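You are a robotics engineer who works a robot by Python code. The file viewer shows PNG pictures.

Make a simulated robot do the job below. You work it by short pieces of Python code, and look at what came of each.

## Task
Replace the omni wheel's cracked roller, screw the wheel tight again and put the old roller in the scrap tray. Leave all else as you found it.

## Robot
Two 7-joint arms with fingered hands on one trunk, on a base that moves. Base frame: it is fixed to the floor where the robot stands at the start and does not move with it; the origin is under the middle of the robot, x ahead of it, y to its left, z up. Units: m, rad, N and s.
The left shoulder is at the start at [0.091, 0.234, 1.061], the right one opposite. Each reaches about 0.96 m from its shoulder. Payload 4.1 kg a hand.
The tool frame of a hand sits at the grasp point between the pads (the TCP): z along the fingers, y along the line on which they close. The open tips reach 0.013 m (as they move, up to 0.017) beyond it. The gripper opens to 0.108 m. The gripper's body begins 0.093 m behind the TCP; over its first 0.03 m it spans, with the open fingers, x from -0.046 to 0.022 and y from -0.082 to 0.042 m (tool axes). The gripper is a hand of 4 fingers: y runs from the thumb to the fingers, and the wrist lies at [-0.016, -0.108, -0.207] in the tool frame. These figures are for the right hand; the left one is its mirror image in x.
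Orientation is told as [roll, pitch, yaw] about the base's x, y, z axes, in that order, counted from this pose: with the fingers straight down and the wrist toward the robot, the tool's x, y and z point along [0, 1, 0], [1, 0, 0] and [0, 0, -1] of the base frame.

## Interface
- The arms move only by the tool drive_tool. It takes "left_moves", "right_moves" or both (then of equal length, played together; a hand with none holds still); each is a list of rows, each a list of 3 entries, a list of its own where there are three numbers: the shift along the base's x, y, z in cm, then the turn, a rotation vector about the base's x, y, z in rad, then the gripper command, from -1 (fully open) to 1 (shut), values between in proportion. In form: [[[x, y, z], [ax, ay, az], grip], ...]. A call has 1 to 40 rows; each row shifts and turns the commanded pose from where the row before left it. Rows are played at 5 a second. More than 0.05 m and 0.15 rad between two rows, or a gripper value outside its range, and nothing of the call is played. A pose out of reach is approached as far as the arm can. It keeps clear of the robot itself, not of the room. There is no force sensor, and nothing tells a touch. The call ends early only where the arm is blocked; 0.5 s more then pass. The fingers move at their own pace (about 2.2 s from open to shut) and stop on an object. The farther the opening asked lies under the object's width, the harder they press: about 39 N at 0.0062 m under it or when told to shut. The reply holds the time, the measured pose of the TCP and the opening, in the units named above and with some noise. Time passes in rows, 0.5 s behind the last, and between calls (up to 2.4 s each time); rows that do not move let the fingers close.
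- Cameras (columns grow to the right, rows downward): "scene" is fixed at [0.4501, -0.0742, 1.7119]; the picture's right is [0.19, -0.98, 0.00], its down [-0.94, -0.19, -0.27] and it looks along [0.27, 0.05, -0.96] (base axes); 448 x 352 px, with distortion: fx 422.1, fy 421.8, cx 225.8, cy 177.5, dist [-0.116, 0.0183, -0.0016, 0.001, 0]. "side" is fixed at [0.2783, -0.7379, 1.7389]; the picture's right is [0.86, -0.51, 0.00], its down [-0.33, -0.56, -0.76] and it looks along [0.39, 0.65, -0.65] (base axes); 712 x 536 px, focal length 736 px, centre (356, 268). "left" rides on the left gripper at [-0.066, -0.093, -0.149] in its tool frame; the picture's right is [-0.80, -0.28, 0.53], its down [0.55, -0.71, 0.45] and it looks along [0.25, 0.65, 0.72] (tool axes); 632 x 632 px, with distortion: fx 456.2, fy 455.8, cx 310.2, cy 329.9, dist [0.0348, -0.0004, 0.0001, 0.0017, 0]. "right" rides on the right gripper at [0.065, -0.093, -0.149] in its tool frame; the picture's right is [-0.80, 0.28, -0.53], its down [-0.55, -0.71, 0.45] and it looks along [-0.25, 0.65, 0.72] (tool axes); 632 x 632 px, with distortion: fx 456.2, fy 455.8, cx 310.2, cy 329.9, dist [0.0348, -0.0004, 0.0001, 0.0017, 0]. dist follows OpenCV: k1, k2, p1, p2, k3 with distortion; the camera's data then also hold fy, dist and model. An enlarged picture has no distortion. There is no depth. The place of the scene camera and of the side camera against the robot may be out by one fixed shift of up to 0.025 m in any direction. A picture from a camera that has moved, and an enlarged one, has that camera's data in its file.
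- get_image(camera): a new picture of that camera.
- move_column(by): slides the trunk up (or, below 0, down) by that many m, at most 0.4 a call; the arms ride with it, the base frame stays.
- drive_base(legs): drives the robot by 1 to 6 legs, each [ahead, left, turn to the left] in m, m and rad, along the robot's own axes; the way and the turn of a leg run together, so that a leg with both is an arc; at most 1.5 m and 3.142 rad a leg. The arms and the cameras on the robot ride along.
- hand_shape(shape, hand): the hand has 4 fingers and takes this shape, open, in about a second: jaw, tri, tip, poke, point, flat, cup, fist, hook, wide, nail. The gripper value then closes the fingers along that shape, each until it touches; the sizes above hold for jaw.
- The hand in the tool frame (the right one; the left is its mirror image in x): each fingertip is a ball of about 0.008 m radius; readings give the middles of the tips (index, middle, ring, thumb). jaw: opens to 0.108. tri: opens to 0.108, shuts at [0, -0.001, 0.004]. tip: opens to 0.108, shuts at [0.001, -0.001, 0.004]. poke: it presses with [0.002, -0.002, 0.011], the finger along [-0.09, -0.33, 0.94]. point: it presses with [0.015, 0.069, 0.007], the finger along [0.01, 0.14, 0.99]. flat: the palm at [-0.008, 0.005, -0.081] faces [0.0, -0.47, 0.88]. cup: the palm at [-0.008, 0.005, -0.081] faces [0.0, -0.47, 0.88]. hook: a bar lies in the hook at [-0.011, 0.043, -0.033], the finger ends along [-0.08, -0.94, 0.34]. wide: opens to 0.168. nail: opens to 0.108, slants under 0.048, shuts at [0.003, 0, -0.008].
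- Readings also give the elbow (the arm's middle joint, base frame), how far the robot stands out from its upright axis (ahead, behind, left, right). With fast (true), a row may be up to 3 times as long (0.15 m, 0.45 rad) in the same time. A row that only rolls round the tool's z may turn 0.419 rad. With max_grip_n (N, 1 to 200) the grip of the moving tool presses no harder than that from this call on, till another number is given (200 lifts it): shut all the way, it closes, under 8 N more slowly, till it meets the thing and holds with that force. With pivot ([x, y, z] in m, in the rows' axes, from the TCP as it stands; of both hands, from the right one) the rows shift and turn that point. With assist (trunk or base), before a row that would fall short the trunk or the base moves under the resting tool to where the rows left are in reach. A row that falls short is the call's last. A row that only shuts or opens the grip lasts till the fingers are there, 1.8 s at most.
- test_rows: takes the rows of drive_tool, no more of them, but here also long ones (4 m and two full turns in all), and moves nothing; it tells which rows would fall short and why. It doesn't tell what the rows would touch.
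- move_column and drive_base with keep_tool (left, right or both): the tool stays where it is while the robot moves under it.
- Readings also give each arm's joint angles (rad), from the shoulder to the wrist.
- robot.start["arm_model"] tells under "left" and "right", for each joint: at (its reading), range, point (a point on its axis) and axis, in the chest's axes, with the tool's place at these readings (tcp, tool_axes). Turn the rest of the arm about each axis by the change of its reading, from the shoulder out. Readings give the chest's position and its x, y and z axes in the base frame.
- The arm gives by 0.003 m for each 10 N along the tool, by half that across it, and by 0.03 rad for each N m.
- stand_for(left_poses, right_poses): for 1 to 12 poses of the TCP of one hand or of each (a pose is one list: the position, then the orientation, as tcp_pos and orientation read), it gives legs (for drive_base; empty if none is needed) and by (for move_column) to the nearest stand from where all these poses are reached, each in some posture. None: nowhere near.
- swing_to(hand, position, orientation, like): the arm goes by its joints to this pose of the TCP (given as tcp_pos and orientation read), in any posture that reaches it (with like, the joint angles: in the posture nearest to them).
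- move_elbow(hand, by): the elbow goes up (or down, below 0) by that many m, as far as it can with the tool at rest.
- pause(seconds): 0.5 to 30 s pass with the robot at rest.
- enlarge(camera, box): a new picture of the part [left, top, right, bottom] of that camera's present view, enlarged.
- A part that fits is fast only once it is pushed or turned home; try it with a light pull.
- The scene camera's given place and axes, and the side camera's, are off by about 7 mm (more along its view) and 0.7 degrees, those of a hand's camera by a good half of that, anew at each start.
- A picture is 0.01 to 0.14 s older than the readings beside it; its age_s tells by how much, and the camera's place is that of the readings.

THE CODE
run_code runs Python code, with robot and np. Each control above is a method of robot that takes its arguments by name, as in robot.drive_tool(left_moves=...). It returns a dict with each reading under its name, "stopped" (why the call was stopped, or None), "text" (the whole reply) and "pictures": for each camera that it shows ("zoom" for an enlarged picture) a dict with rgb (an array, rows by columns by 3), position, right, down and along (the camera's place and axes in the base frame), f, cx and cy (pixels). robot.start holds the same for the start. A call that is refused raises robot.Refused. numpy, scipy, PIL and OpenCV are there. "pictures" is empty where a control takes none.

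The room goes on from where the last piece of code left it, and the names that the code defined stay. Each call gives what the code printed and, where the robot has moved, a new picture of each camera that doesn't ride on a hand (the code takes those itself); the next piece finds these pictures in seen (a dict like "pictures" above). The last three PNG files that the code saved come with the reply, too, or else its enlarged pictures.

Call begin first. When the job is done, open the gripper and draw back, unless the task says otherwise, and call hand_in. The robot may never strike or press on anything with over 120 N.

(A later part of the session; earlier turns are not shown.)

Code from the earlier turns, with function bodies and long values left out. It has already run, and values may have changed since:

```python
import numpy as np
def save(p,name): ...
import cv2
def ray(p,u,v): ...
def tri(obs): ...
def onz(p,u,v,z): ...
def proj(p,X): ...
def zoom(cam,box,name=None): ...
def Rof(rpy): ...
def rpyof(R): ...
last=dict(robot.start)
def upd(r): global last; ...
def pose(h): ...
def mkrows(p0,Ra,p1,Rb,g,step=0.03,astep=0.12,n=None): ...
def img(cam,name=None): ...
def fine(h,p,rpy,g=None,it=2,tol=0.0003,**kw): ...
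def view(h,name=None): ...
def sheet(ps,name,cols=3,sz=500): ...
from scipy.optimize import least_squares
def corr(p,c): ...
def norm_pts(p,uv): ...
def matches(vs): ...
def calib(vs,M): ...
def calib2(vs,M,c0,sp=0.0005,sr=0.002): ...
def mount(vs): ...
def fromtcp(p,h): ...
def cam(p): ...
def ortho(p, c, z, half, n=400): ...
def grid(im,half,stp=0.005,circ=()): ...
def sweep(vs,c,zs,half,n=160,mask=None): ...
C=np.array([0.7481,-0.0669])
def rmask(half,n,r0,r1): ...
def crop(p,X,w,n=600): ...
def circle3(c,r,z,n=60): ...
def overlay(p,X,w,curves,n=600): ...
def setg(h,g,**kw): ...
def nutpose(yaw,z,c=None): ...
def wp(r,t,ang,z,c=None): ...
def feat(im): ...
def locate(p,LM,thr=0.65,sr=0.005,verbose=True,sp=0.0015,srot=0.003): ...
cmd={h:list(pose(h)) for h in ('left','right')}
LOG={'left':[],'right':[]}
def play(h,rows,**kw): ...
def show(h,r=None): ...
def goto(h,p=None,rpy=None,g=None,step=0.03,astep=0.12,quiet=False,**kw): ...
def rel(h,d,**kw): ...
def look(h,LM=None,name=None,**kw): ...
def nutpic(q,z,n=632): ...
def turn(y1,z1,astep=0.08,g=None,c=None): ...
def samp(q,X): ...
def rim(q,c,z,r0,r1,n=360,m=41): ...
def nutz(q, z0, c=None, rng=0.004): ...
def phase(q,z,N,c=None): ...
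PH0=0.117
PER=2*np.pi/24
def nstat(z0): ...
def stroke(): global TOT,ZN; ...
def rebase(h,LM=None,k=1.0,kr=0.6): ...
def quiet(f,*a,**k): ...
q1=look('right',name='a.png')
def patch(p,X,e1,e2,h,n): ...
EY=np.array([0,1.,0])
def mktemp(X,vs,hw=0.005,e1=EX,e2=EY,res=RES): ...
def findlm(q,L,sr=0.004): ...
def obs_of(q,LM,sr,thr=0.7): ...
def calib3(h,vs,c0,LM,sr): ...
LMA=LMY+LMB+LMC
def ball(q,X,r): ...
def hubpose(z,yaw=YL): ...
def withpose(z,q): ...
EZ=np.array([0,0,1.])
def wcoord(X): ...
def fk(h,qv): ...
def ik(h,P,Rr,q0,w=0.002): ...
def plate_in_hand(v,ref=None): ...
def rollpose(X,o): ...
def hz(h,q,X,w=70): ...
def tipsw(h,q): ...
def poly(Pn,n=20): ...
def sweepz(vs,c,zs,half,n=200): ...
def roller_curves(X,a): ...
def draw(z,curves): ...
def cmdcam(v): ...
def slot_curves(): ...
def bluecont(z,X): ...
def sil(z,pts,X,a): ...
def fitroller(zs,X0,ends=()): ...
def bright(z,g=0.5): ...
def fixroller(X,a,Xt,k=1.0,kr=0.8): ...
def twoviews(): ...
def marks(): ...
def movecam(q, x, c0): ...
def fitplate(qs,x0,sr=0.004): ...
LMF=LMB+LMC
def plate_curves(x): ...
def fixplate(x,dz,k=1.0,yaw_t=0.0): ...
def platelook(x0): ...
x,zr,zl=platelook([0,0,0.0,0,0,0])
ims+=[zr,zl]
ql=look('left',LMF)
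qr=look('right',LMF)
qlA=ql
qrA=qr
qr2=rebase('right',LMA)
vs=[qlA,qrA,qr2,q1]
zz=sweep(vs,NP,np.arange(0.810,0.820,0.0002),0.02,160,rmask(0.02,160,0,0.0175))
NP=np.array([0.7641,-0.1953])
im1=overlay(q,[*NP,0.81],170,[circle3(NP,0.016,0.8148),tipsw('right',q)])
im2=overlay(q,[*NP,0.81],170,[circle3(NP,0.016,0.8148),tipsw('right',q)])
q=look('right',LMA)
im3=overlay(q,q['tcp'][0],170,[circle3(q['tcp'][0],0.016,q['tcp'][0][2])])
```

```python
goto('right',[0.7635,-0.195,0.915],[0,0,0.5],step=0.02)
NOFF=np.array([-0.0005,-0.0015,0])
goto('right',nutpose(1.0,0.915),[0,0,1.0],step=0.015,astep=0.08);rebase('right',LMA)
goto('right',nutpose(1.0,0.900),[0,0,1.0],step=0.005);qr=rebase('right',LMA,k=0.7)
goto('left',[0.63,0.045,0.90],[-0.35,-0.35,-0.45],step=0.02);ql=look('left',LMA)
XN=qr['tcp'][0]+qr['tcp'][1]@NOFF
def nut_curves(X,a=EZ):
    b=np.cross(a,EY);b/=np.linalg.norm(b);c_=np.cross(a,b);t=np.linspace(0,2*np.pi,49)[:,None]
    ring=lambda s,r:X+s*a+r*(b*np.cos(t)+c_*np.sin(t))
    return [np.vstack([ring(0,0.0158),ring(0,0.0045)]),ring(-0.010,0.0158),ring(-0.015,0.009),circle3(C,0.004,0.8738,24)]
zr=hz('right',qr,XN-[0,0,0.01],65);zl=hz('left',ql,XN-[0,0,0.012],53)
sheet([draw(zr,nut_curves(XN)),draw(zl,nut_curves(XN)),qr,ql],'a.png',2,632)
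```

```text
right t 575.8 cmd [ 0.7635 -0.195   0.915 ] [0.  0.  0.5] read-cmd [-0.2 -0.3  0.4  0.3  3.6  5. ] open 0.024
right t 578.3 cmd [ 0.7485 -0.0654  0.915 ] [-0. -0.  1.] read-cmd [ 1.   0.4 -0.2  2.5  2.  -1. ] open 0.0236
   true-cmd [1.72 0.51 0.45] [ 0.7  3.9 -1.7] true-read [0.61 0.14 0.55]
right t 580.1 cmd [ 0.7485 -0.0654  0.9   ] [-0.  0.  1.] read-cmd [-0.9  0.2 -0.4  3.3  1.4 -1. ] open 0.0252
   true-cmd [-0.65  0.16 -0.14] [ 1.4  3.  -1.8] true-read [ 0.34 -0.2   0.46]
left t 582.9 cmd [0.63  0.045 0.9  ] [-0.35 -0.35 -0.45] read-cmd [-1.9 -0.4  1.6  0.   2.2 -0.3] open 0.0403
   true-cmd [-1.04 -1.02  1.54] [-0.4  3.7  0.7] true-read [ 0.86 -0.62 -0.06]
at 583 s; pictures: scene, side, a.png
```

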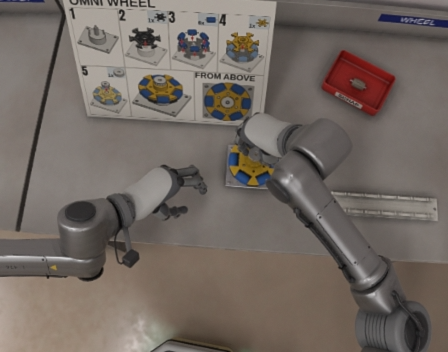

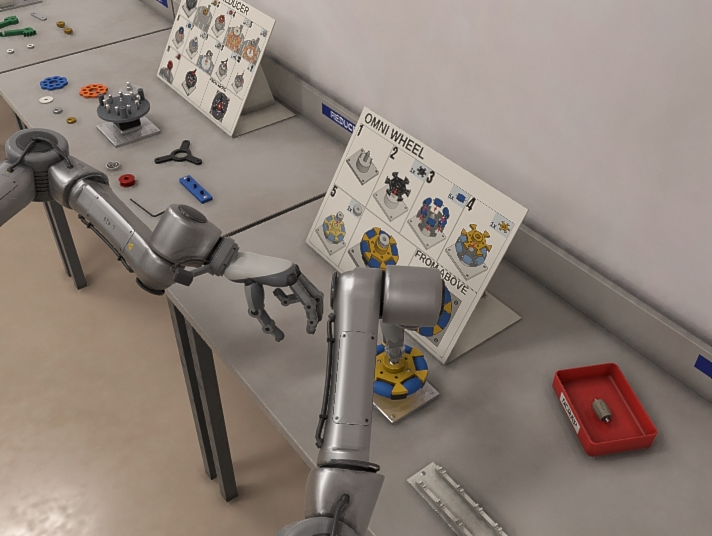

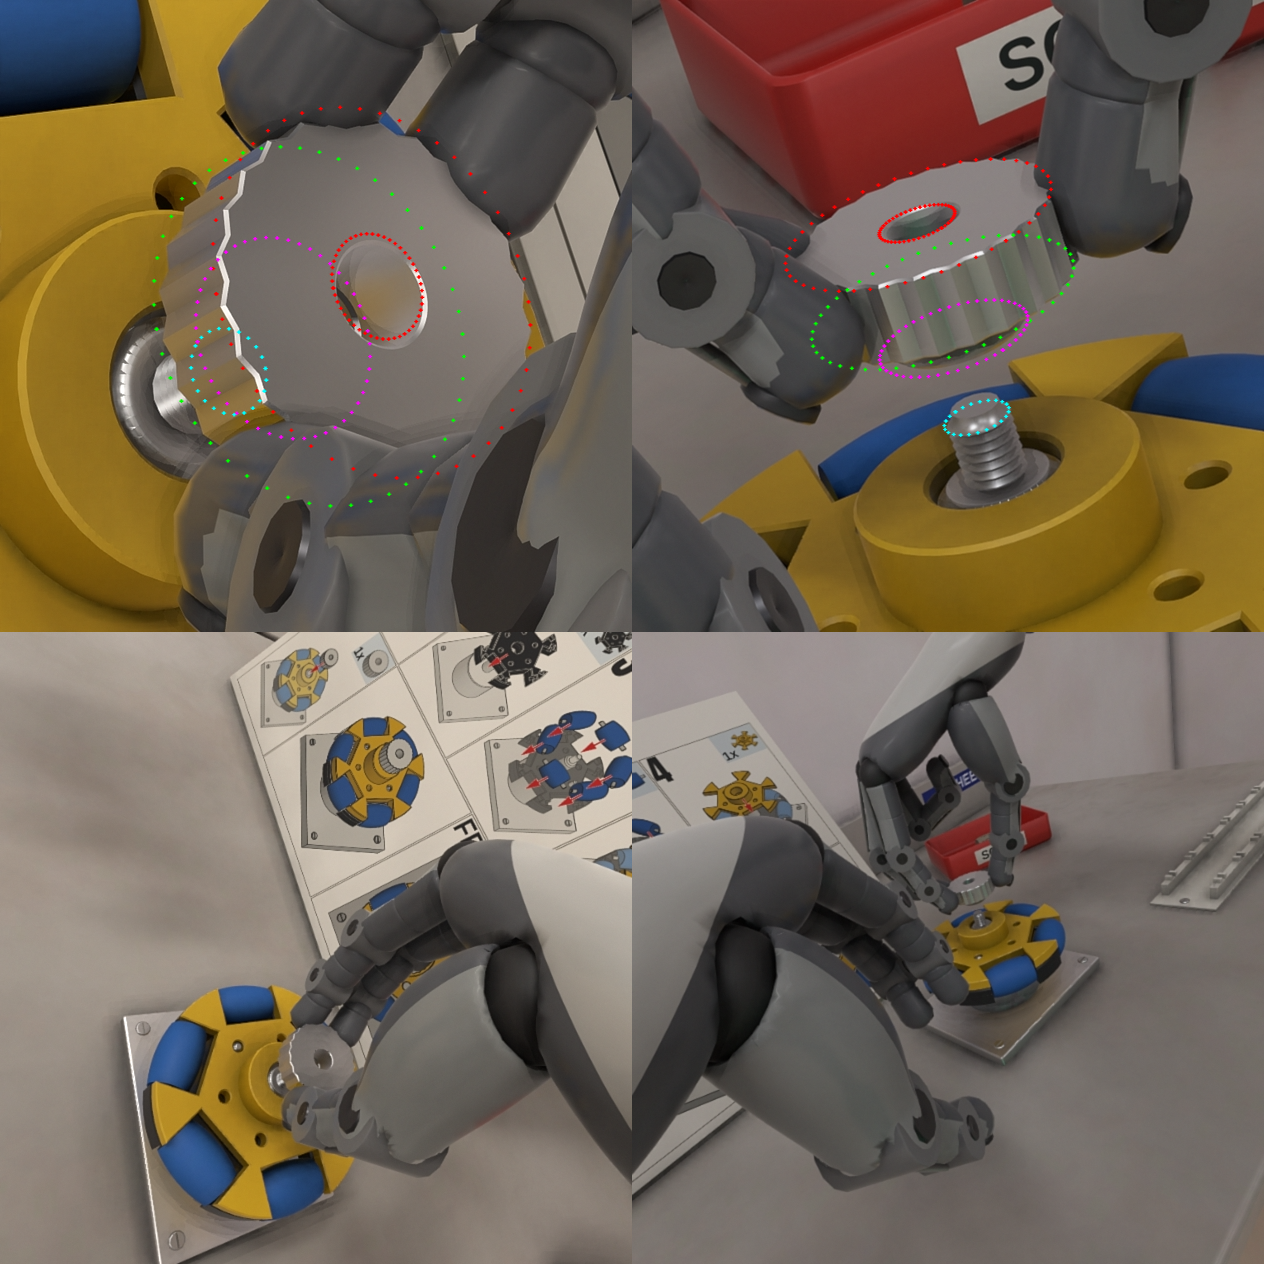

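```python
def fitnut(obs,X0):
    def mk(x): a=np.array([x[3],x[4],1.]);return X0+x[:3],a/np.linalg.norm(a)
    def res(x):
        X,a=mk(x);r=[]
        for z,rimp,cen in obs:
            t=np.linspace(0,2*np.pi,721)[:,None];b=np.cross(a,EY);b/=np.linalg.norm(b);c_=np.cross(a,b)
            uv=proj(z,X+x[5]*(b*np.cos(t)+c_*np.sin(t)));sc=np.linalg.norm(X-z['position'])/z['f']*1000
            for p in rimp: r.append(cv2.pointPolygonTest(uv.astype(np.float32),tuple(map(float,p)),True)*sc)
            r+=list((proj(z,X)[0]-cen)*sc*2)
        return np.array(r)
    x=np.array([0,0,0,0,0,0.0158])
    from scipy.optimize import approx_fprime
    J=lambda x:np.array([(res(x+d)-res(x-d))/(2*d.sum()) for d in np.diag([1e-4]*3+[3e-3]*2+[1e-4])]).T
    s_=least_squares(res,x,J,loss='soft_l1',f_scale=0.2,x_scale=[.001]*3+[.05]*2+[.001]);X,a=mk(s_.x)
    print('top',X,'axis',a,'r',s_.x[5],'bottom-C mm',((X-0.015*a)[:2]-C)*1000,'res',np.round(res(s_.x),2));return X,a
L=lambda P:[(u-632,v) for u,v in P]
X,a=fitnut([(zr,[(303,124),(346,125),(387,130),(466,176),(496,215),(517,262),(244,172),(226,210),(222,258),(224,307),(238,357),(263,400)],(380,291)),
 (zl,L([(838,206),(873,188),(923,170),(962,162),(1000,160),(1030,167),(880,287),(915,278),(948,267),(982,253),(1010,236),(1035,218),(1048,198)]),(917-632,224))],XN)
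print(qr['tcp'][1].T@(X-qr['tcp'][0]),qr['tcp'][1].T@a)
sheet([draw(zr,nut_curves(X,a)),draw(zl,nut_curves(X,a))],'a.png',2,632)
```

```text
top [ 0.7479 -0.0672  0.8995] axis [-0.0076 -0.0017  1.    ] r 0.015392632959968941 bottom-C mm [-0.1254 -0.2609] res [-0.04  0.64  0.45 -0.02 -0.05  0.02 -0.01 -0.07  0.22 -0.01 -0.22 -0.23  0.01  0.1  -0.01 -0.01 -0.07 -0.08 -0.08  0.06 -0.05  0.14  0.19  0.09
  0.14 -0.14 -0.13  0.21 -0.22]
[-0.0011 -0.0017  0.0003] [ 0.0088 -0.006  -0.9999]
at 583 s; pictures: a.png
```

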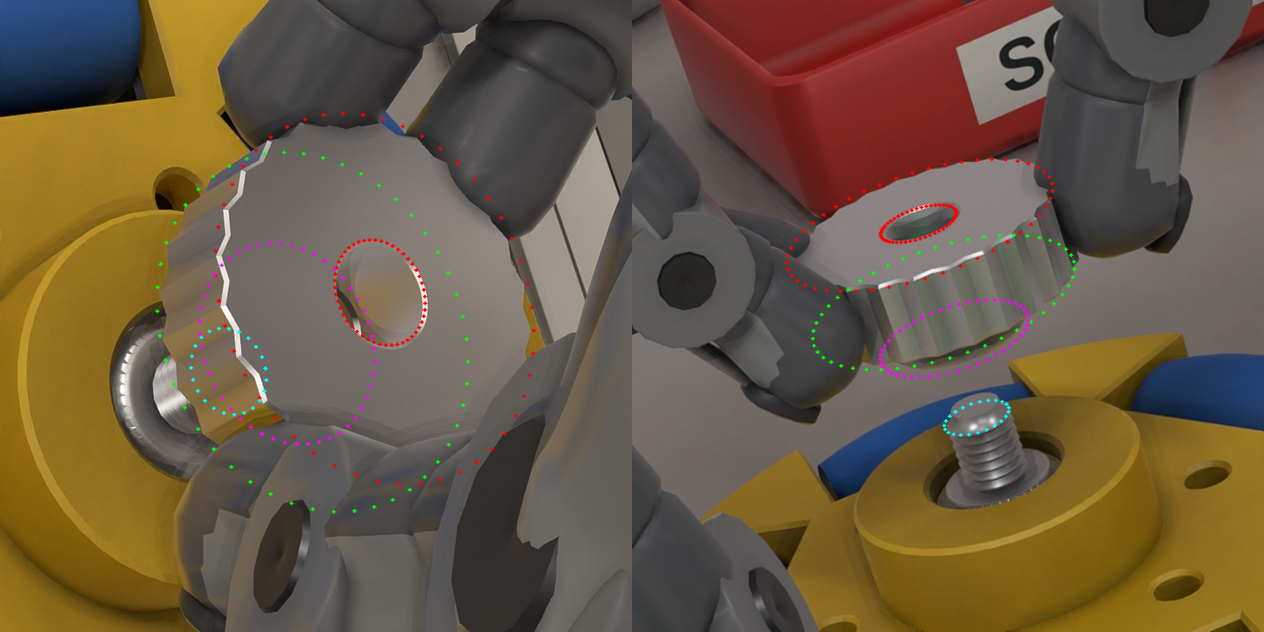

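```python
NOFF=np.array([-0.0011,-0.0017,0])
ims=[]
def nstat(z0):
    q=look('right',LMA);z=nutz(q,z0,rng=0.003);ph=phase(q,z,24);y=rpyof(q['tcp'][1])[2]
    print('   yaw %.3f z %.4f phase %.3f (%.3f) phase-yaw %.3f'%(y,z,(ph[0]-PH0)%PER,ph[1],(ph[0]-y)%PER),last['right_opening']);return q,z
for zt in (0.8915,0.8880,0.8858):
    goto('right',nutpose(1.0,zt),[0,0,1.0],step=0.0015);q,z=nstat(zt)
    ims.append(hz('left',ql,[*C,0.877],53))
ims.append(nutpic(q,z))
sheet(ims,'a.png',2,600)
```

```text
right t 585.1 cmd [ 0.7481 -0.0649  0.8915] [-0. -0.  1.] read-cmd [-1.7 -0.6 -0.4  3.3  1.4 -1. ] open 0.0244
   true-cmd [-0.97  0.51 -0.45] [ 1.7  3.6 -1.6] true-read [ 0.72  1.04 -0.05]
   yaw 0.998 z 0.8885 phase 0.222 (0.009) phase-yaw 0.126 0.0246
right t 586.7 cmd [ 0.7481 -0.0649  0.888 ] [-0. -0.  1.] read-cmd [-2.5 -0.3 -1.1  3.3  1.4 -1. ] open 0.0242
   true-cmd [-0.52 -0.18 -0.75] [ 2.   2.4 -1.4] true-read [2.18 0.24 0.35]
   yaw 0.999 z 0.8861 phase 0.177 (0.017) phase-yaw 0.081 0.0236
right t 588.1 cmd [ 0.7481 -0.0649  0.8858] [-0. -0.  1.] read-cmd [-2.6 -0.4  0.7  3.3  1.4 -1. ] open 0.0237
   true-cmd [-0.5  -0.17  1.15] [ 2.2  1.7 -1.5] true-read [2.09 0.15 0.45]
   yaw 0.999 z 0.8861 phase 0.162 (0.018) phase-yaw 0.066 0.0237
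at 589 s; pictures: scene, side, a.png
```

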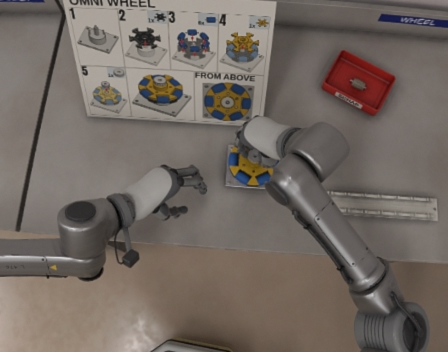

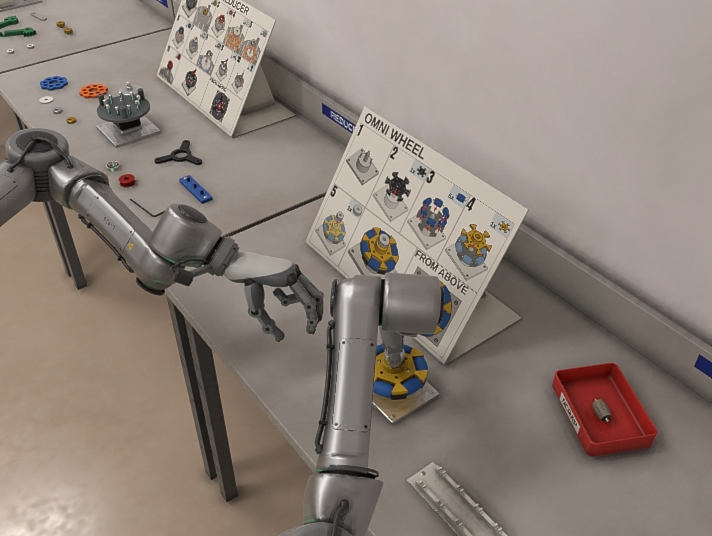

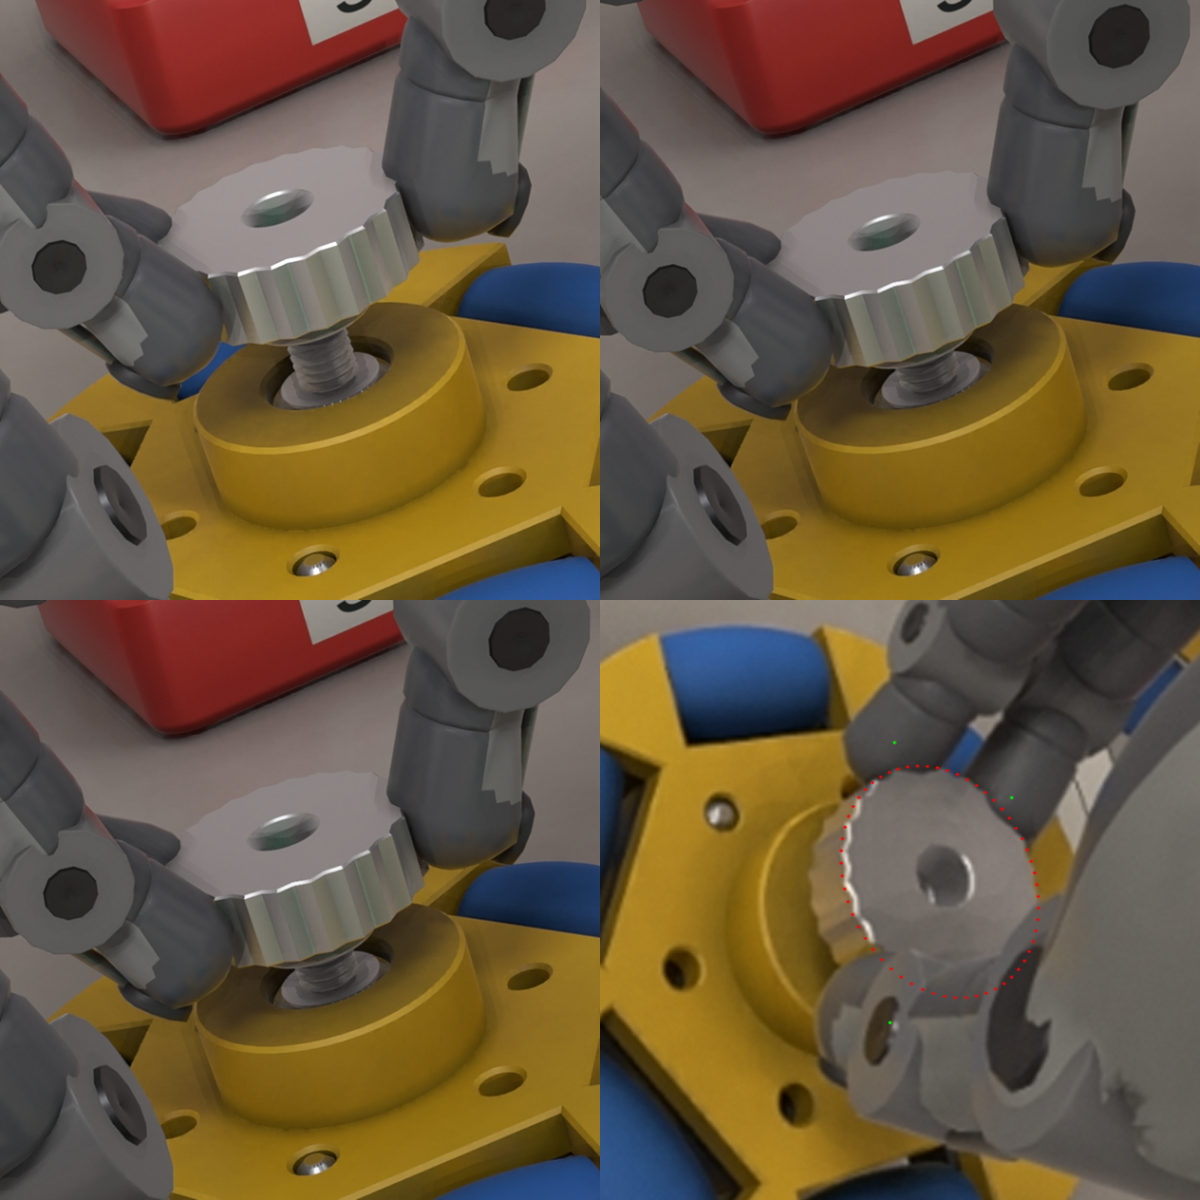

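```python
goto('left',[0.585,0.11,0.915],[-0.35,-0.35,-0.5],step=0.02);ql=look('left',LMA)
ims=[]
for y in (0.6,0.0,-0.9):
    turn(y,0.8858-(1.0-y)*0.0002,0.07);q,z=nstat(0.886);ims.append(nutpic(q,z,500))
rel('right',[0,0,0.003]);q,z2=nstat(0.886);ims.append(nutpic(q,z2,500))
rel('right',[0,0,-0.002])
sheet(ims,'a.png',2,500)
```

```text
left t 590.1 cmd [0.585 0.11  0.915] [-0.35 -0.35 -0.5 ] read-cmd [-1.7  0.7  1.4 -4.3  0.  -2.4] open 0.0403
   true-cmd [-0.85 -0.43  2.09] [-3.3  2.  -1.1] true-read [ 0.65 -1.13  0.69]
right t 592.3 cmd [ 0.7489 -0.065   0.8857] [0.  0.  0.6] read-cmd [-0.6 -0.7  0.7 -1.6 -4.7  5. ] open 0.024
   true-cmd [-0.98  0.12  1.1 ] [-0.4 -3.4  5. ] true-read [-0.4   0.69  0.42]
   yaw 0.605 z 0.8862 phase 0.041 (0.013) phase-yaw 0.077 0.0244
right t 595.1 cmd [ 0.7498 -0.0658  0.8856] [ 0.  0. -0.] read-cmd [-0.3 -0.2  0.5 -1.  -3.   5. ] open 0.024
   true-cmd [-0.82  0.08  1.33] [-0.9 -4.   5.6] true-read [-0.42  0.28  0.83]
   yaw 0.006 z 0.8862 phase 0.237 (0.012) phase-yaw 0.087 0.0242
right t 598.7 cmd [ 0.75   -0.0675  0.8854] [ 0.   0.  -0.9] read-cmd [-0.1  1.4 -0.4 -9.1  1.7  1. ] open 0.0255
   true-cmd [-0.83  0.53  1.69] [-9.9  0.1  2.1] true-read [-0.61 -0.82  2.11]
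   yaw -0.898 z 0.8867 phase 0.111 (0.016) phase-yaw 0.079 0.0254
right t 599.9 cmd [ 0.75   -0.0675  0.8884] [ 0.   0.  -0.9] read-cmd [ 0.5  0.3 -1.9 -8.9  3.2 -1. ] open 0.0245
   true-cmd [-0.82  0.49 -0.88] [-9.3  0.9  1.6] true-read [-1.31  0.14  1.14]
   yaw -0.898 z 0.8865 phase 0.107 (0.018) phase-yaw 0.075 0.0252
right t 601.1 cmd [ 0.75   -0.0675  0.8864] [ 0.   0.  -0.9] read-cmd [-0.5  1.  -0.  -9.4 -1.1 -1. ] open 0.0254
at 601 s; pictures: scene, side, a.png
```

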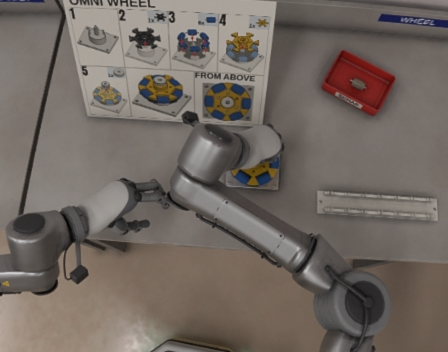

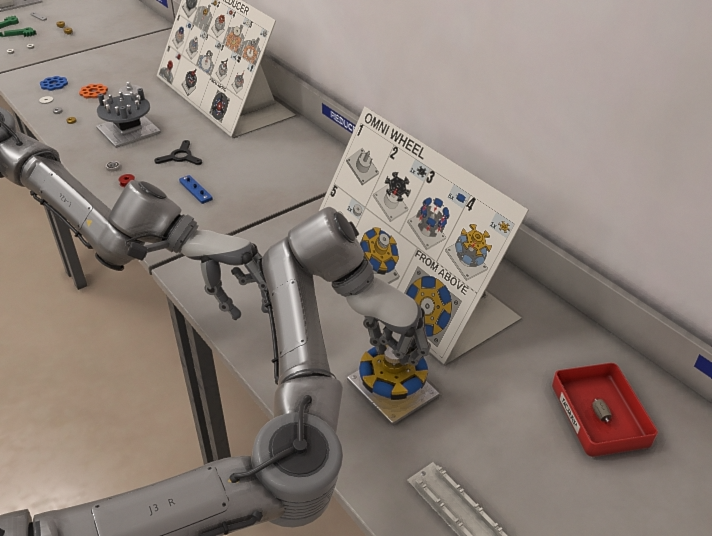

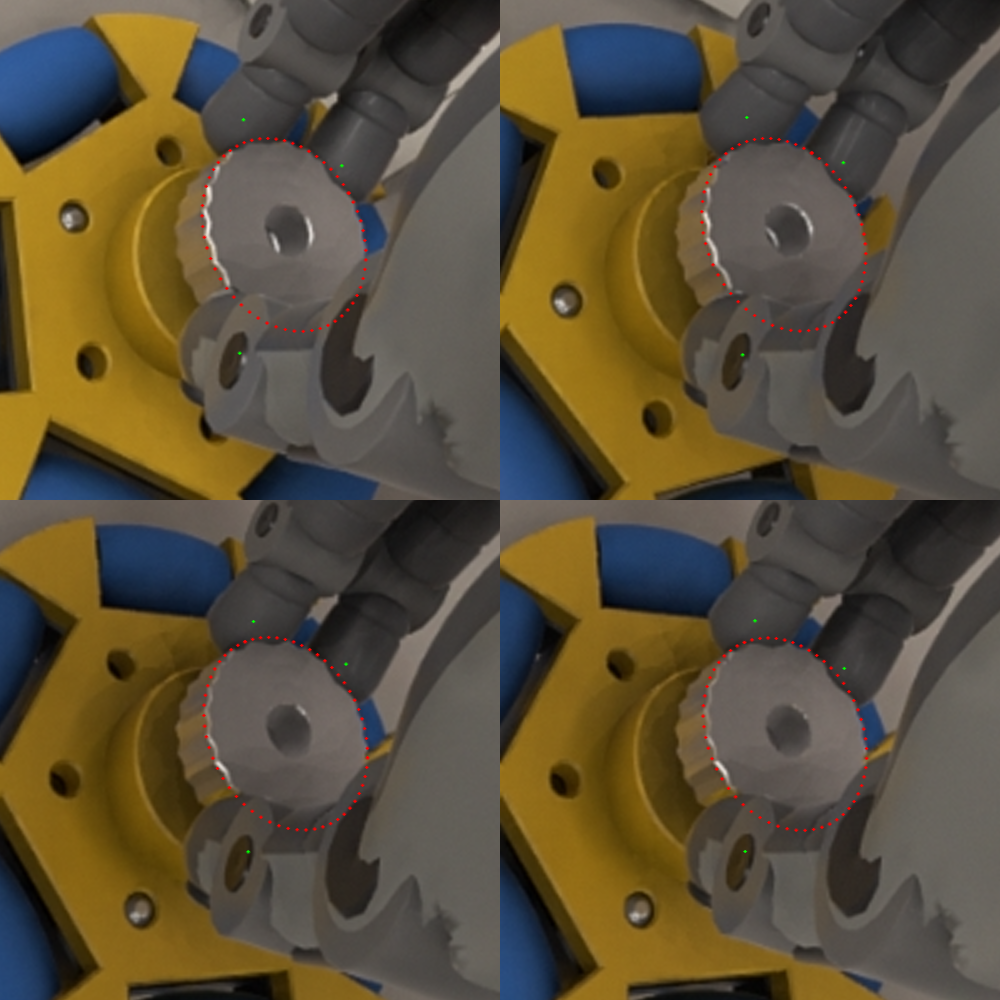

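```python
goto('left',[0.60,0.19,0.90],[-0.35,-0.35,-0.7],step=0.02)
NOFF=np.array([-0.0005,0.0005,0.0]);ZN=0.8864;TIN=1.9;H2=[]
def side():
    ql=look('left',LMA);return hz('left',ql,[*C,0.872],53)
def strokein(y0=1.5,y1=-0.5,f=15):
    global ZN,TIN
    setg('right',0.1)
    turn(0.5,ZN-0.0003,0.14);rebase('right',LMA,k=0.8)
    turn(y0,ZN-0.0003,0.14)
    setg('right',1,max_grip_n=f)
    qa,za=nstat(ZN);pa=(phase(qa,za,24)[0]-rpyof(qa['tcp'][1])[2])%PER
    turn(y1,ZN-0.0003-(y0-y1)*0.00025,0.09)
    q,z=nstat(ZN);pb=(phase(q,z,24)[0]-rpyof(q['tcp'][1])[2])%PER
    TIN+=y0-y1;ZN-=(y0-y1)*0.00125/2/np.pi;ZN=0.6*ZN+0.4*z
    H2.append((TIN,za,z,pa,pb));return nutpic(q,z,420)
ims=[]
for i in range(3):
    im=quiet(strokein);ims+=[im,quiet(side)];print(np.round(H2[-1],4),np.round(LOG['right'][-1]*1000,1),last['right_joint angles'])
sheet(ims,'a.png',2,480)
```

```text
left t 603.0 cmd [0.6  0.19 0.9 ] [-0.35 -0.35 -0.7 ] read-cmd [ 0.3 -0.2  1.3  1.9  2.3  4. ] open 0.0403
[3.9    0.886  0.8861 0.0258 0.0613] [ 1.6  1.3  0.8 -1.1 -6.2  3. ] [1.452, 0.592, -1.234, 1.597, 0.901, -1.709, 1.731]
[5.9    0.8856 0.8855 0.1573 0.2193] [ 1.8  0.2  0.2 -6.3 -1.1 -0. ] [1.395, 0.565, -1.201, 1.585, 0.84, -1.723, 1.712]
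[7.9    0.8852 0.8851 0.047  0.0592] [ 0.2 -0.1 -1.  -0.9  0.5 -1. ] [1.41, 0.579, -1.239, 1.593, 0.866, -1.698, 1.742]
at 648 s; pictures: scene, side, a.png
```

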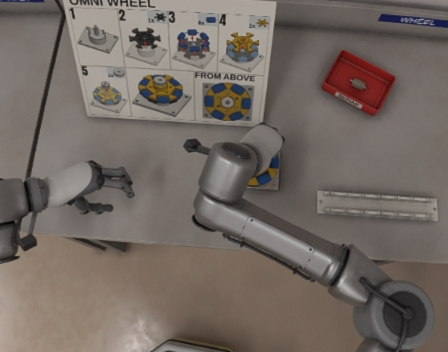

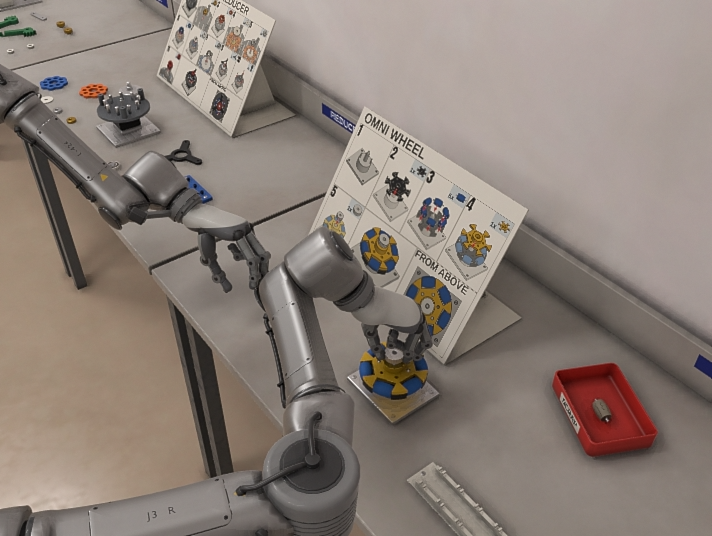

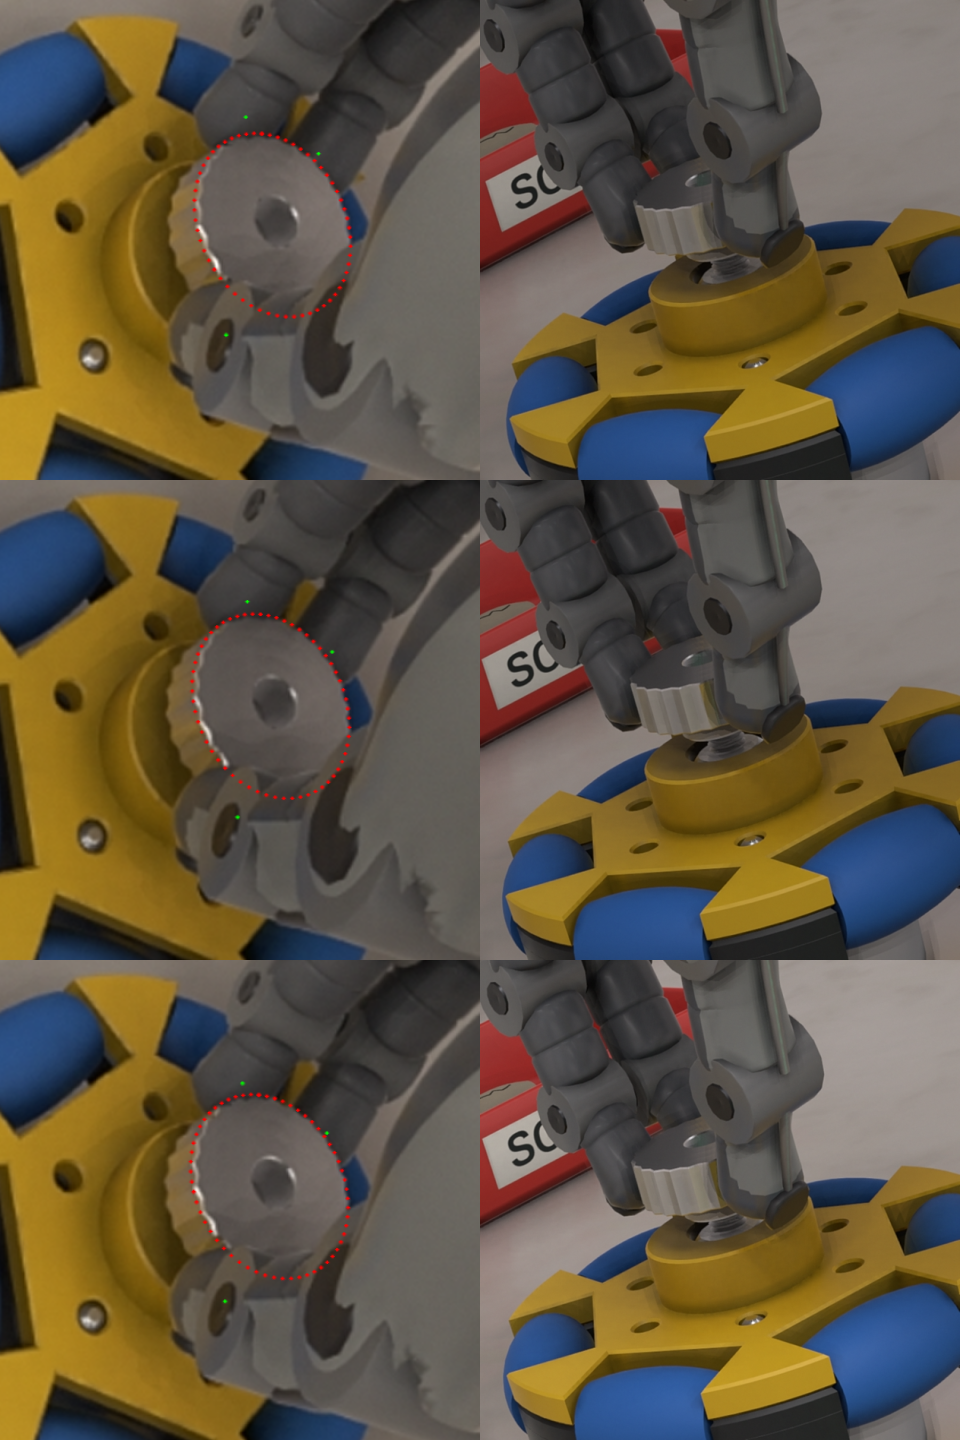

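```python
ims=[]
for i in range(7):
    im=quiet(strokein);print(np.round(H2[-1],4),np.round(LOG['right'][-1]*1000,1))
sheet([im,quiet(side)],'a.png',2,600)
```

```text
[9.9    0.8849 0.8849 0.125  0.1242] [ 1.8  0.1 -1.7 -1.4 -0.4  3. ]
[11.9     0.8845  0.8846  0.1756  0.1365] [  0.9   0.1   0.5   2.3 -10.4   4. ]
[13.9     0.8839  0.8841  0.2383  0.0095] [ 1.9  1.4 -0.1  3.9 -3.3  5. ]
[15.9     0.8838  0.8837  0.1072  0.2098] [-0.8 -0.4  0.8  6.1 -5.6  2. ]
[17.9     0.8832  0.8831  0.0553  0.0598] [ 1.6 -0.2 -1.1 -1.5 -4.9  1. ]
[19.9     0.8829  0.8828  0.1459  0.1385] [ 0.9  0.1 -0.3  2.5 -5.9 -4. ]
[21.9     0.8824  0.8824  0.1922  0.1632] [ 0.6  0.9  0.3  2.3  2.2 -1. ]
at 746 s; pictures: scene, side, a.png
```

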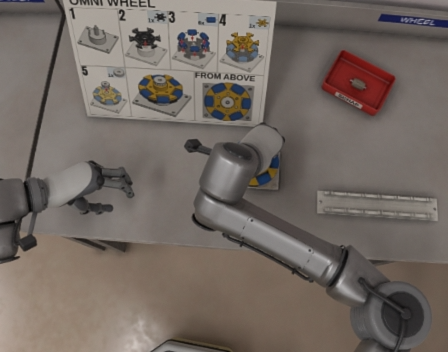

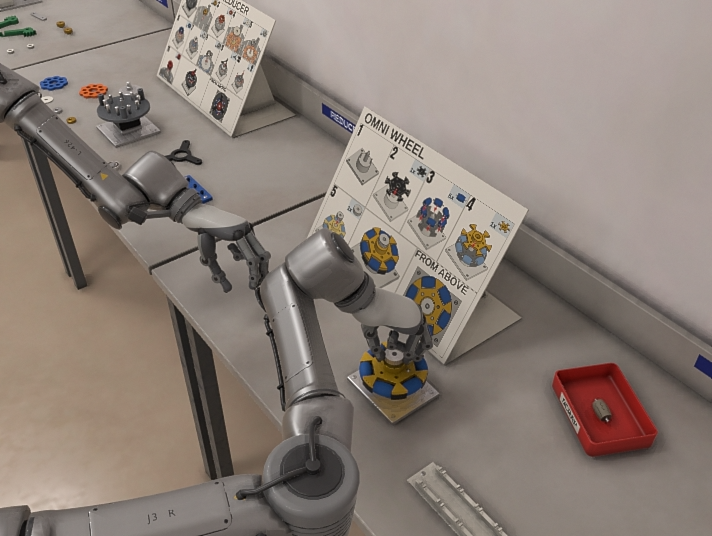

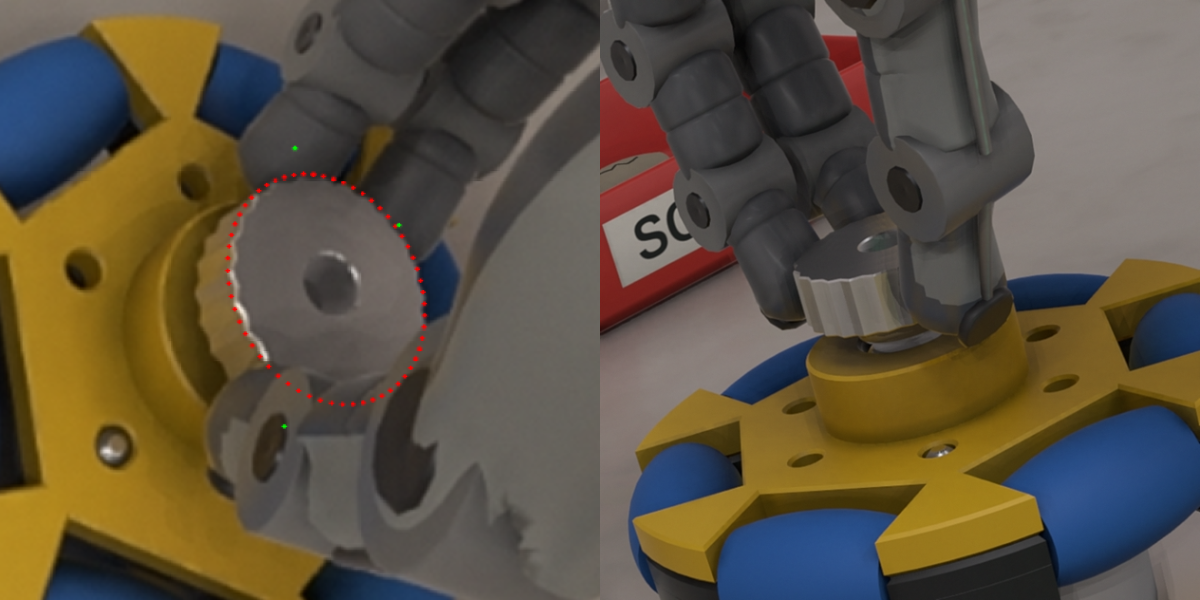

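```python
im=quiet(strokein);print(np.round(H2[-1],4))
def regrip(y0,f,z=None):
    z=ZN-0.0003 if z is None else z
    setg('right',0.1)
    turn(0.5,z,0.14);rebase('right',LMA,k=0.8)
    turn(y0,z,0.14)
    setg('right',1,max_grip_n=f)
def steps(y1,dy=0.1,z=None):
    out=[];y=rpyof(cmd['right'][1])[2];z=cmd['right'][0][2] if z is None else z
    while True:
        q,zz=quiet(nstat,ZN);ph=phase(q,0.8817,24);yt=rpyof(q['tcp'][1])[2]
        print('cmd %.2f yaw %.3f z %.4f phase %.3f (%.3f) ph-yaw %.3f'%(y,yt,zz,(ph[0]-PH0)%PER,ph[1],(ph[0]-yt)%PER),'off',np.round((q['tcp'][0]-cmd['right'][0])*1000,1),np.round(np.array(last['right_fingertips'])[[0,1,3],:2]*1000,0).tolist())
        out.append(q)
        if y<=y1+1e-6: break
        y=max(y1,y-dy);quiet(turn,y,z,0.05)
    return out
quiet(regrip,1.0,15)
QS=steps(-0.6,0.16)
sheet([nutpic(q,0.8817,400) for q in QS[-6:]],'a.png',3,400)
```

```text
[23.9     0.8821  0.882   0.2527  0.0648]
cmd 1.00 yaw 0.999 z 0.8815 phase 0.230 (0.016) ph-yaw 0.133 off [-0.7  2.1 -0.5] [[9.0, 16.0], [-10.0, 19.0], [-1.0, -22.0]]
cmd 0.84 yaw 0.842 z 0.8815 phase 0.122 (0.020) ph-yaw 0.183 off [-0.1  1.7 -0.2] [[10.0, 16.0], [-10.0, 19.0], [-1.0, -21.0]]
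cmd 0.68 yaw 0.680 z 0.8816 phase 0.216 (0.021) ph-yaw 0.176 off [ 0.1  1.4 -0.3] [[10.0, 16.0], [-9.0, 19.0], [-1.0, -21.0]]
cmd 0.52 yaw 0.523 z 0.8817 phase 0.069 (0.018) ph-yaw 0.186 off [ 0.3  1.3 -0.2] [[10.0, 16.0], [-8.0, 20.0], [-1.0, -21.0]]
cmd 0.36 yaw 0.360 z 0.8817 phase 0.185 (0.010) ph-yaw 0.204 off [ 0.2  0.8 -0.3] [[10.0, 18.0], [-8.0, 20.0], [-1.0, -21.0]]
cmd 0.20 yaw 0.199 z 0.8818 phase 0.024 (0.014) ph-yaw 0.204 off [ 0.2  0.5 -0.4] [[9.0, 17.0], [-8.0, 20.0], [-1.0, -21.0]]
cmd 0.04 yaw 0.046 z 0.8816 phase 0.130 (0.018) ph-yaw 0.201 off [ 0.3  0.4 -0.3] [[10.0, 17.0], [-8.0, 20.0], [-1.0, -21.0]]
cmd -0.12 yaw -0.117 z 0.8817 phase 0.008 (0.014) ph-yaw 0.242 off [ 0.1  0.2 -0.2] [[10.0, 17.0], [-8.0, 20.0], [-1.0, -21.0]]
cmd -0.28 yaw -0.274 z 0.8817 phase 0.182 (0.016) ph-yaw 0.050 off [-0.1 -0.1 -0.6] [[11.0, 17.0], [-10.0, 20.0], [-1.0, -20.0]]
cmd -0.44 yaw -0.432 z 0.8818 phase 0.096 (0.017) ph-yaw 0.121 off [ 0.1 -0.6 -0.2] [[11.0, 17.0], [-9.0, 18.0], [-1.0, -20.0]]
cmd -0.60 yaw -0.588 z 0.8816 phase 0.009 (0.020) ph-yaw 0.190 off [-0.2 -0.5 -0.2] [[11.0, 17.0], [-9.0, 19.0], [-1.0, -20.0]]
at 786 s; pictures: scene, side, a.png
```

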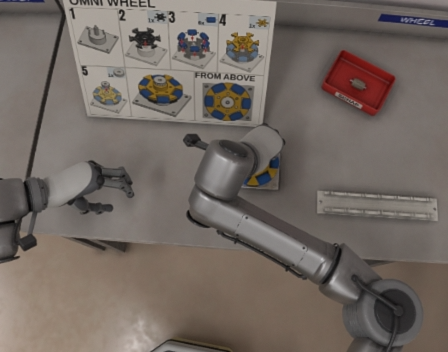

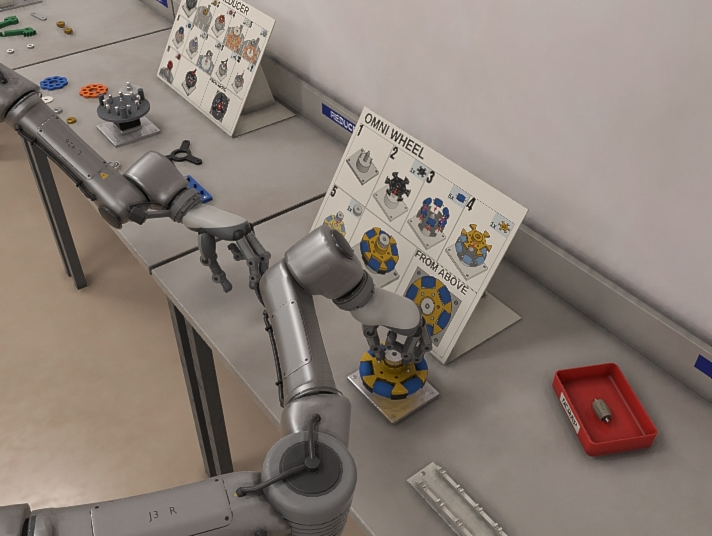

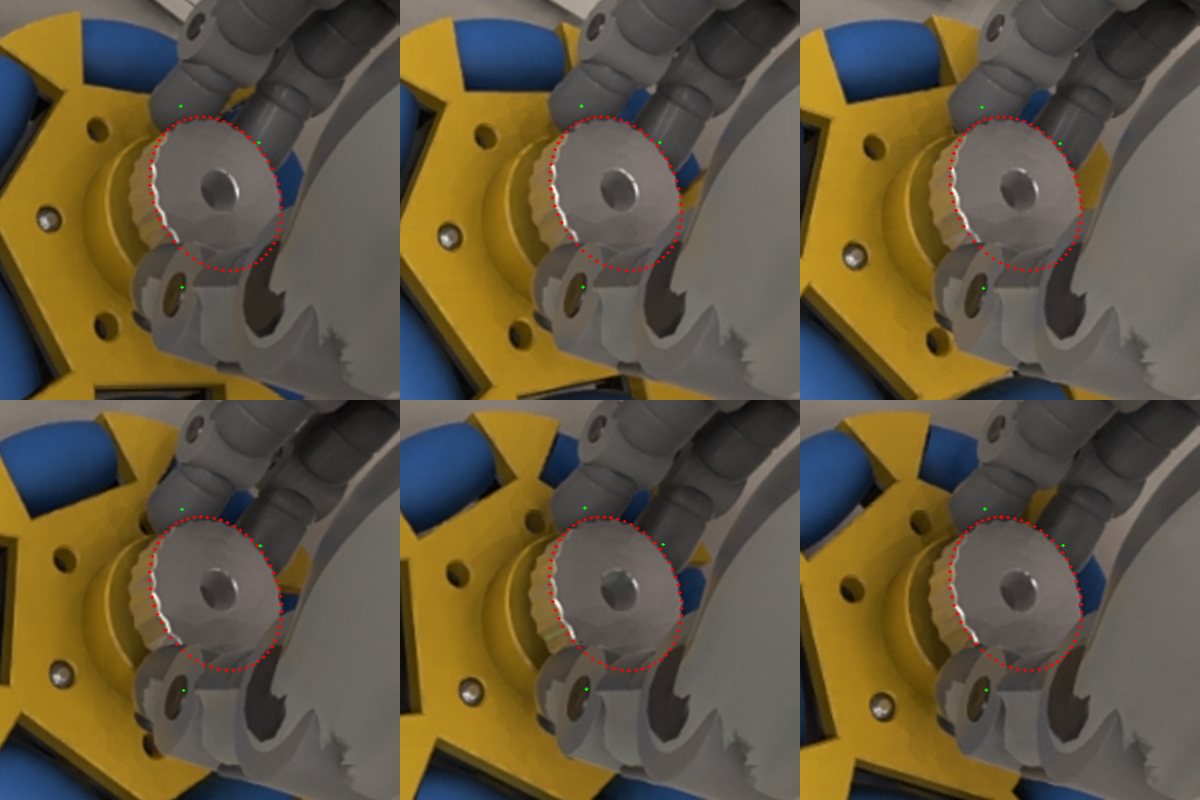

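```python
ZN=0.8817
quiet(regrip,0.9,20)
QS=steps(-0.1,0.1)
sheet([nutpic(q,0.8817,400) for q in QS[-6:]],'a.png',3,400)
```

```text
cmd 0.90 yaw 0.900 z 0.8814 phase 0.010 (0.024) ph-yaw 0.012 off [-1.1  1.3 -0.3] [[9.0, 18.0], [-10.0, 20.0], [-2.0, -21.0]]
cmd 0.80 yaw 0.808 z 0.8813 phase 0.009 (0.010) ph-yaw 0.104 off [-0.8  1.5  0.1] [[10.0, 16.0], [-10.0, 20.0], [-2.0, -21.0]]
cmd 0.70 yaw 0.710 z 0.8815 phase 0.028 (0.021) ph-yaw 0.221 off [-0.9  2.   0.3] [[10.0, 16.0], [-10.0, 20.0], [-2.0, -21.0]]
cmd 0.60 yaw 0.613 z 0.8815 phase 0.014 (0.022) ph-yaw 0.042 off [-0.6  1.2  0. ] [[11.0, 16.0], [-10.0, 20.0], [-1.0, -20.0]]
cmd 0.50 yaw 0.507 z 0.8814 phase 0.017 (0.016) ph-yaw 0.150 off [-1.   1.3  0.4] [[11.0, 16.0], [-10.0, 20.0], [-1.0, -20.0]]
cmd 0.40 yaw 0.410 z 0.8817 phase 0.029 (0.010) ph-yaw 0.260 off [-1.6  2.5  0.5] [[10.0, 14.0], [-9.0, 22.0], [-1.0, -20.0]]
cmd 0.30 yaw 0.315 z 0.8816 phase 0.008 (0.023) ph-yaw 0.072 off [-1.4  3.2 -0. ] [[10.0, 14.0], [-9.0, 22.0], [-1.0, -18.0]]
cmd 0.20 yaw 0.216 z 0.8818 phase 0.017 (0.018) ph-yaw 0.180 off [-1.3  4.3  0.5] [[10.0, 14.0], [-8.0, 21.0], [-1.0, -20.0]]
cmd 0.10 yaw 0.123 z 0.8817 phase 0.202 (0.025) ph-yaw 0.196 off [-1.2  4.1  0.4] [[10.0, 15.0], [-9.0, 22.0], [-1.0, -19.0]]
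cmd 0.00 yaw 0.021 z 0.8816 phase 0.161 (0.022) ph-yaw 0.257 off [-0.9  4.1  0.5] [[11.0, 14.0], [-7.0, 22.0], [-1.0, -19.0]]
cmd -0.10 yaw -0.080 z 0.8818 phase 0.150 (0.021) ph-yaw 0.085 off [-0.7  6.   0.5] [[10.0, 13.0], [-8.0, 23.0], [0.0, -18.0]]
at 808 s; pictures: scene, side, a.png
```

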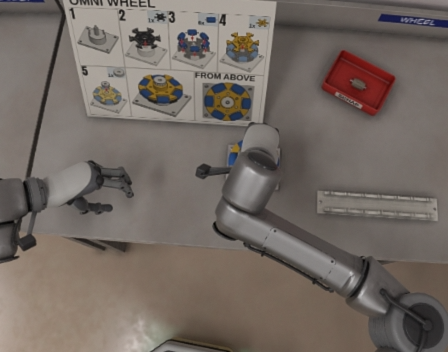

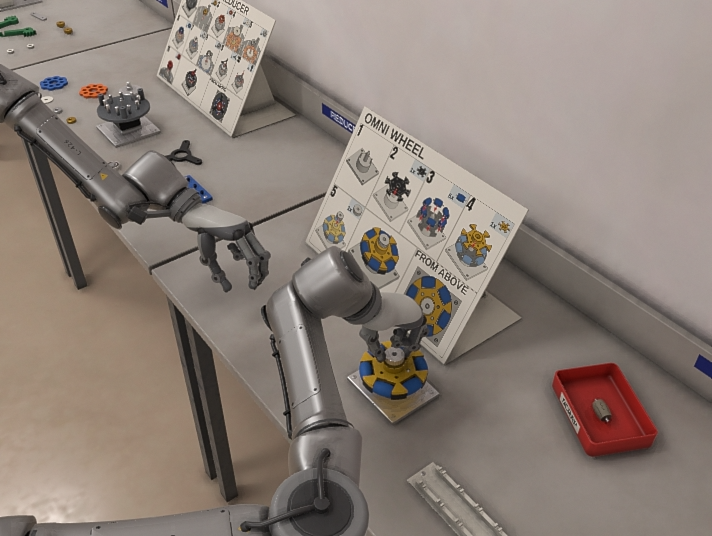

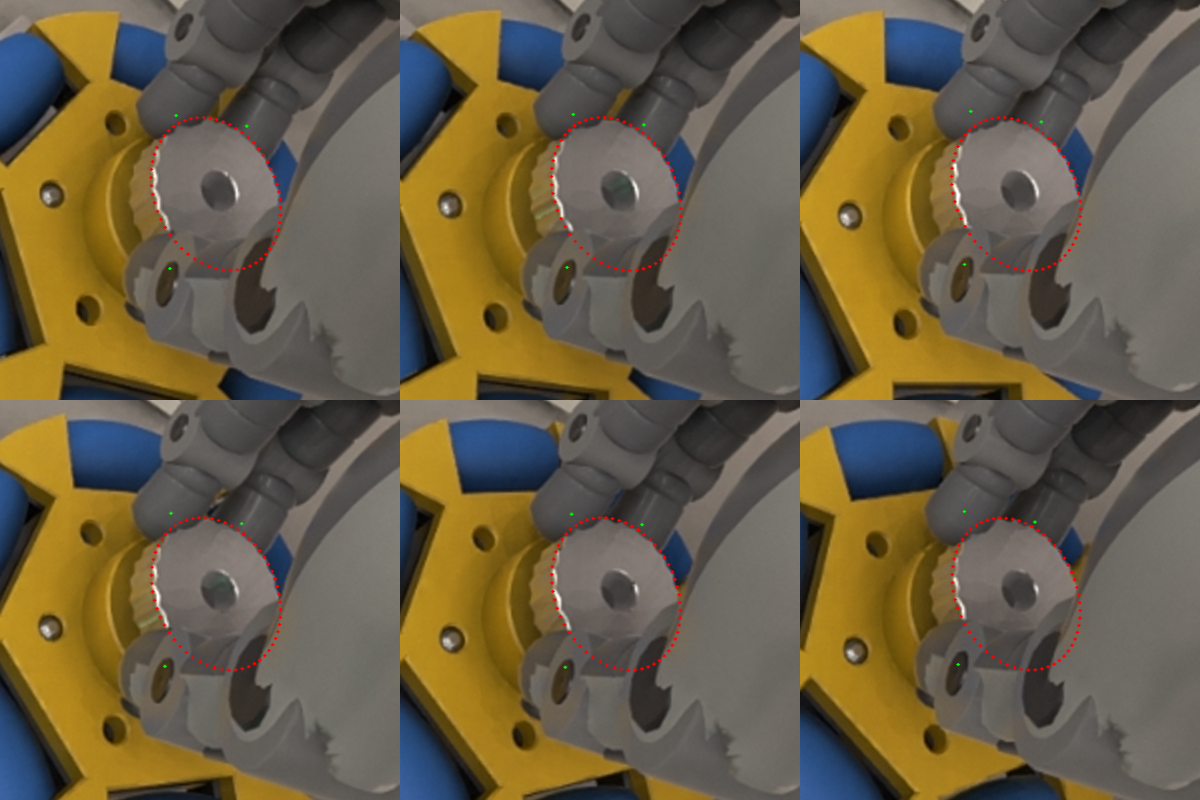

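```python
def ribs():
    setg('right',0.1);turn(0.5,0.8814,0.14)
    q=rebase('right',LMA,k=0.8)
    z=hz('right',q,[*C,0.8817],55)
    a,r,g=rim(z,C,0.8817,0.0145,0.0168);ph=phase(z,0.8817,24)
    return (ph[0]-PH0)%PER,ph[1],nutz(z,0.8817,rng=0.002),z
RB_=[]
r_=quiet(ribs);print('start',np.round(r_[:3],4));RB_.append(r_)
def firm(f,y0=0.8,y1=0.3):
    turn(y0,0.8814,0.14);setg('right',1,max_grip_n=f)
    turn(y1,0.8812,0.05);q=look('right',LMA)
    return rpyof(q['tcp'][1])[2]-y1,(q['tcp'][0]-cmd['right'][0])*1000,last['right_fingertips']
for f in (25,30,30):
    lag,off,tp=quiet(firm,f);r_=quiet(ribs);RB_.append(r_);print(f,'lag %.3f'%lag,np.round(off,1),np.round(np.array(tp)[[0,1,3],:2]*1000).tolist(),'->',np.round(r_[:3],4))
sheet([r_[3] for r_ in RB_],'a.png',2,500)
```

```text
start [0.1529 0.0213 0.8816]
25 lag 0.008 [-1.1  2.6 -0.5] [[9.0, 16.0], [-10.0, 19.0], [-1.0, -20.0]] -> [0.1516 0.0201 0.8817]
30 lag 0.007 [-1.4  2.2 -0.4] [[9.0, 17.0], [-9.0, 21.0], [-1.0, -19.0]] -> [0.151  0.0213 0.8816]
30 lag 0.006 [-1.3  3.4  0.6] [[10.0, 16.0], [-9.0, 21.0], [-1.0, -19.0]] -> [0.1521 0.0237 0.8816]
at 838 s; pictures: scene, side, a.png
```

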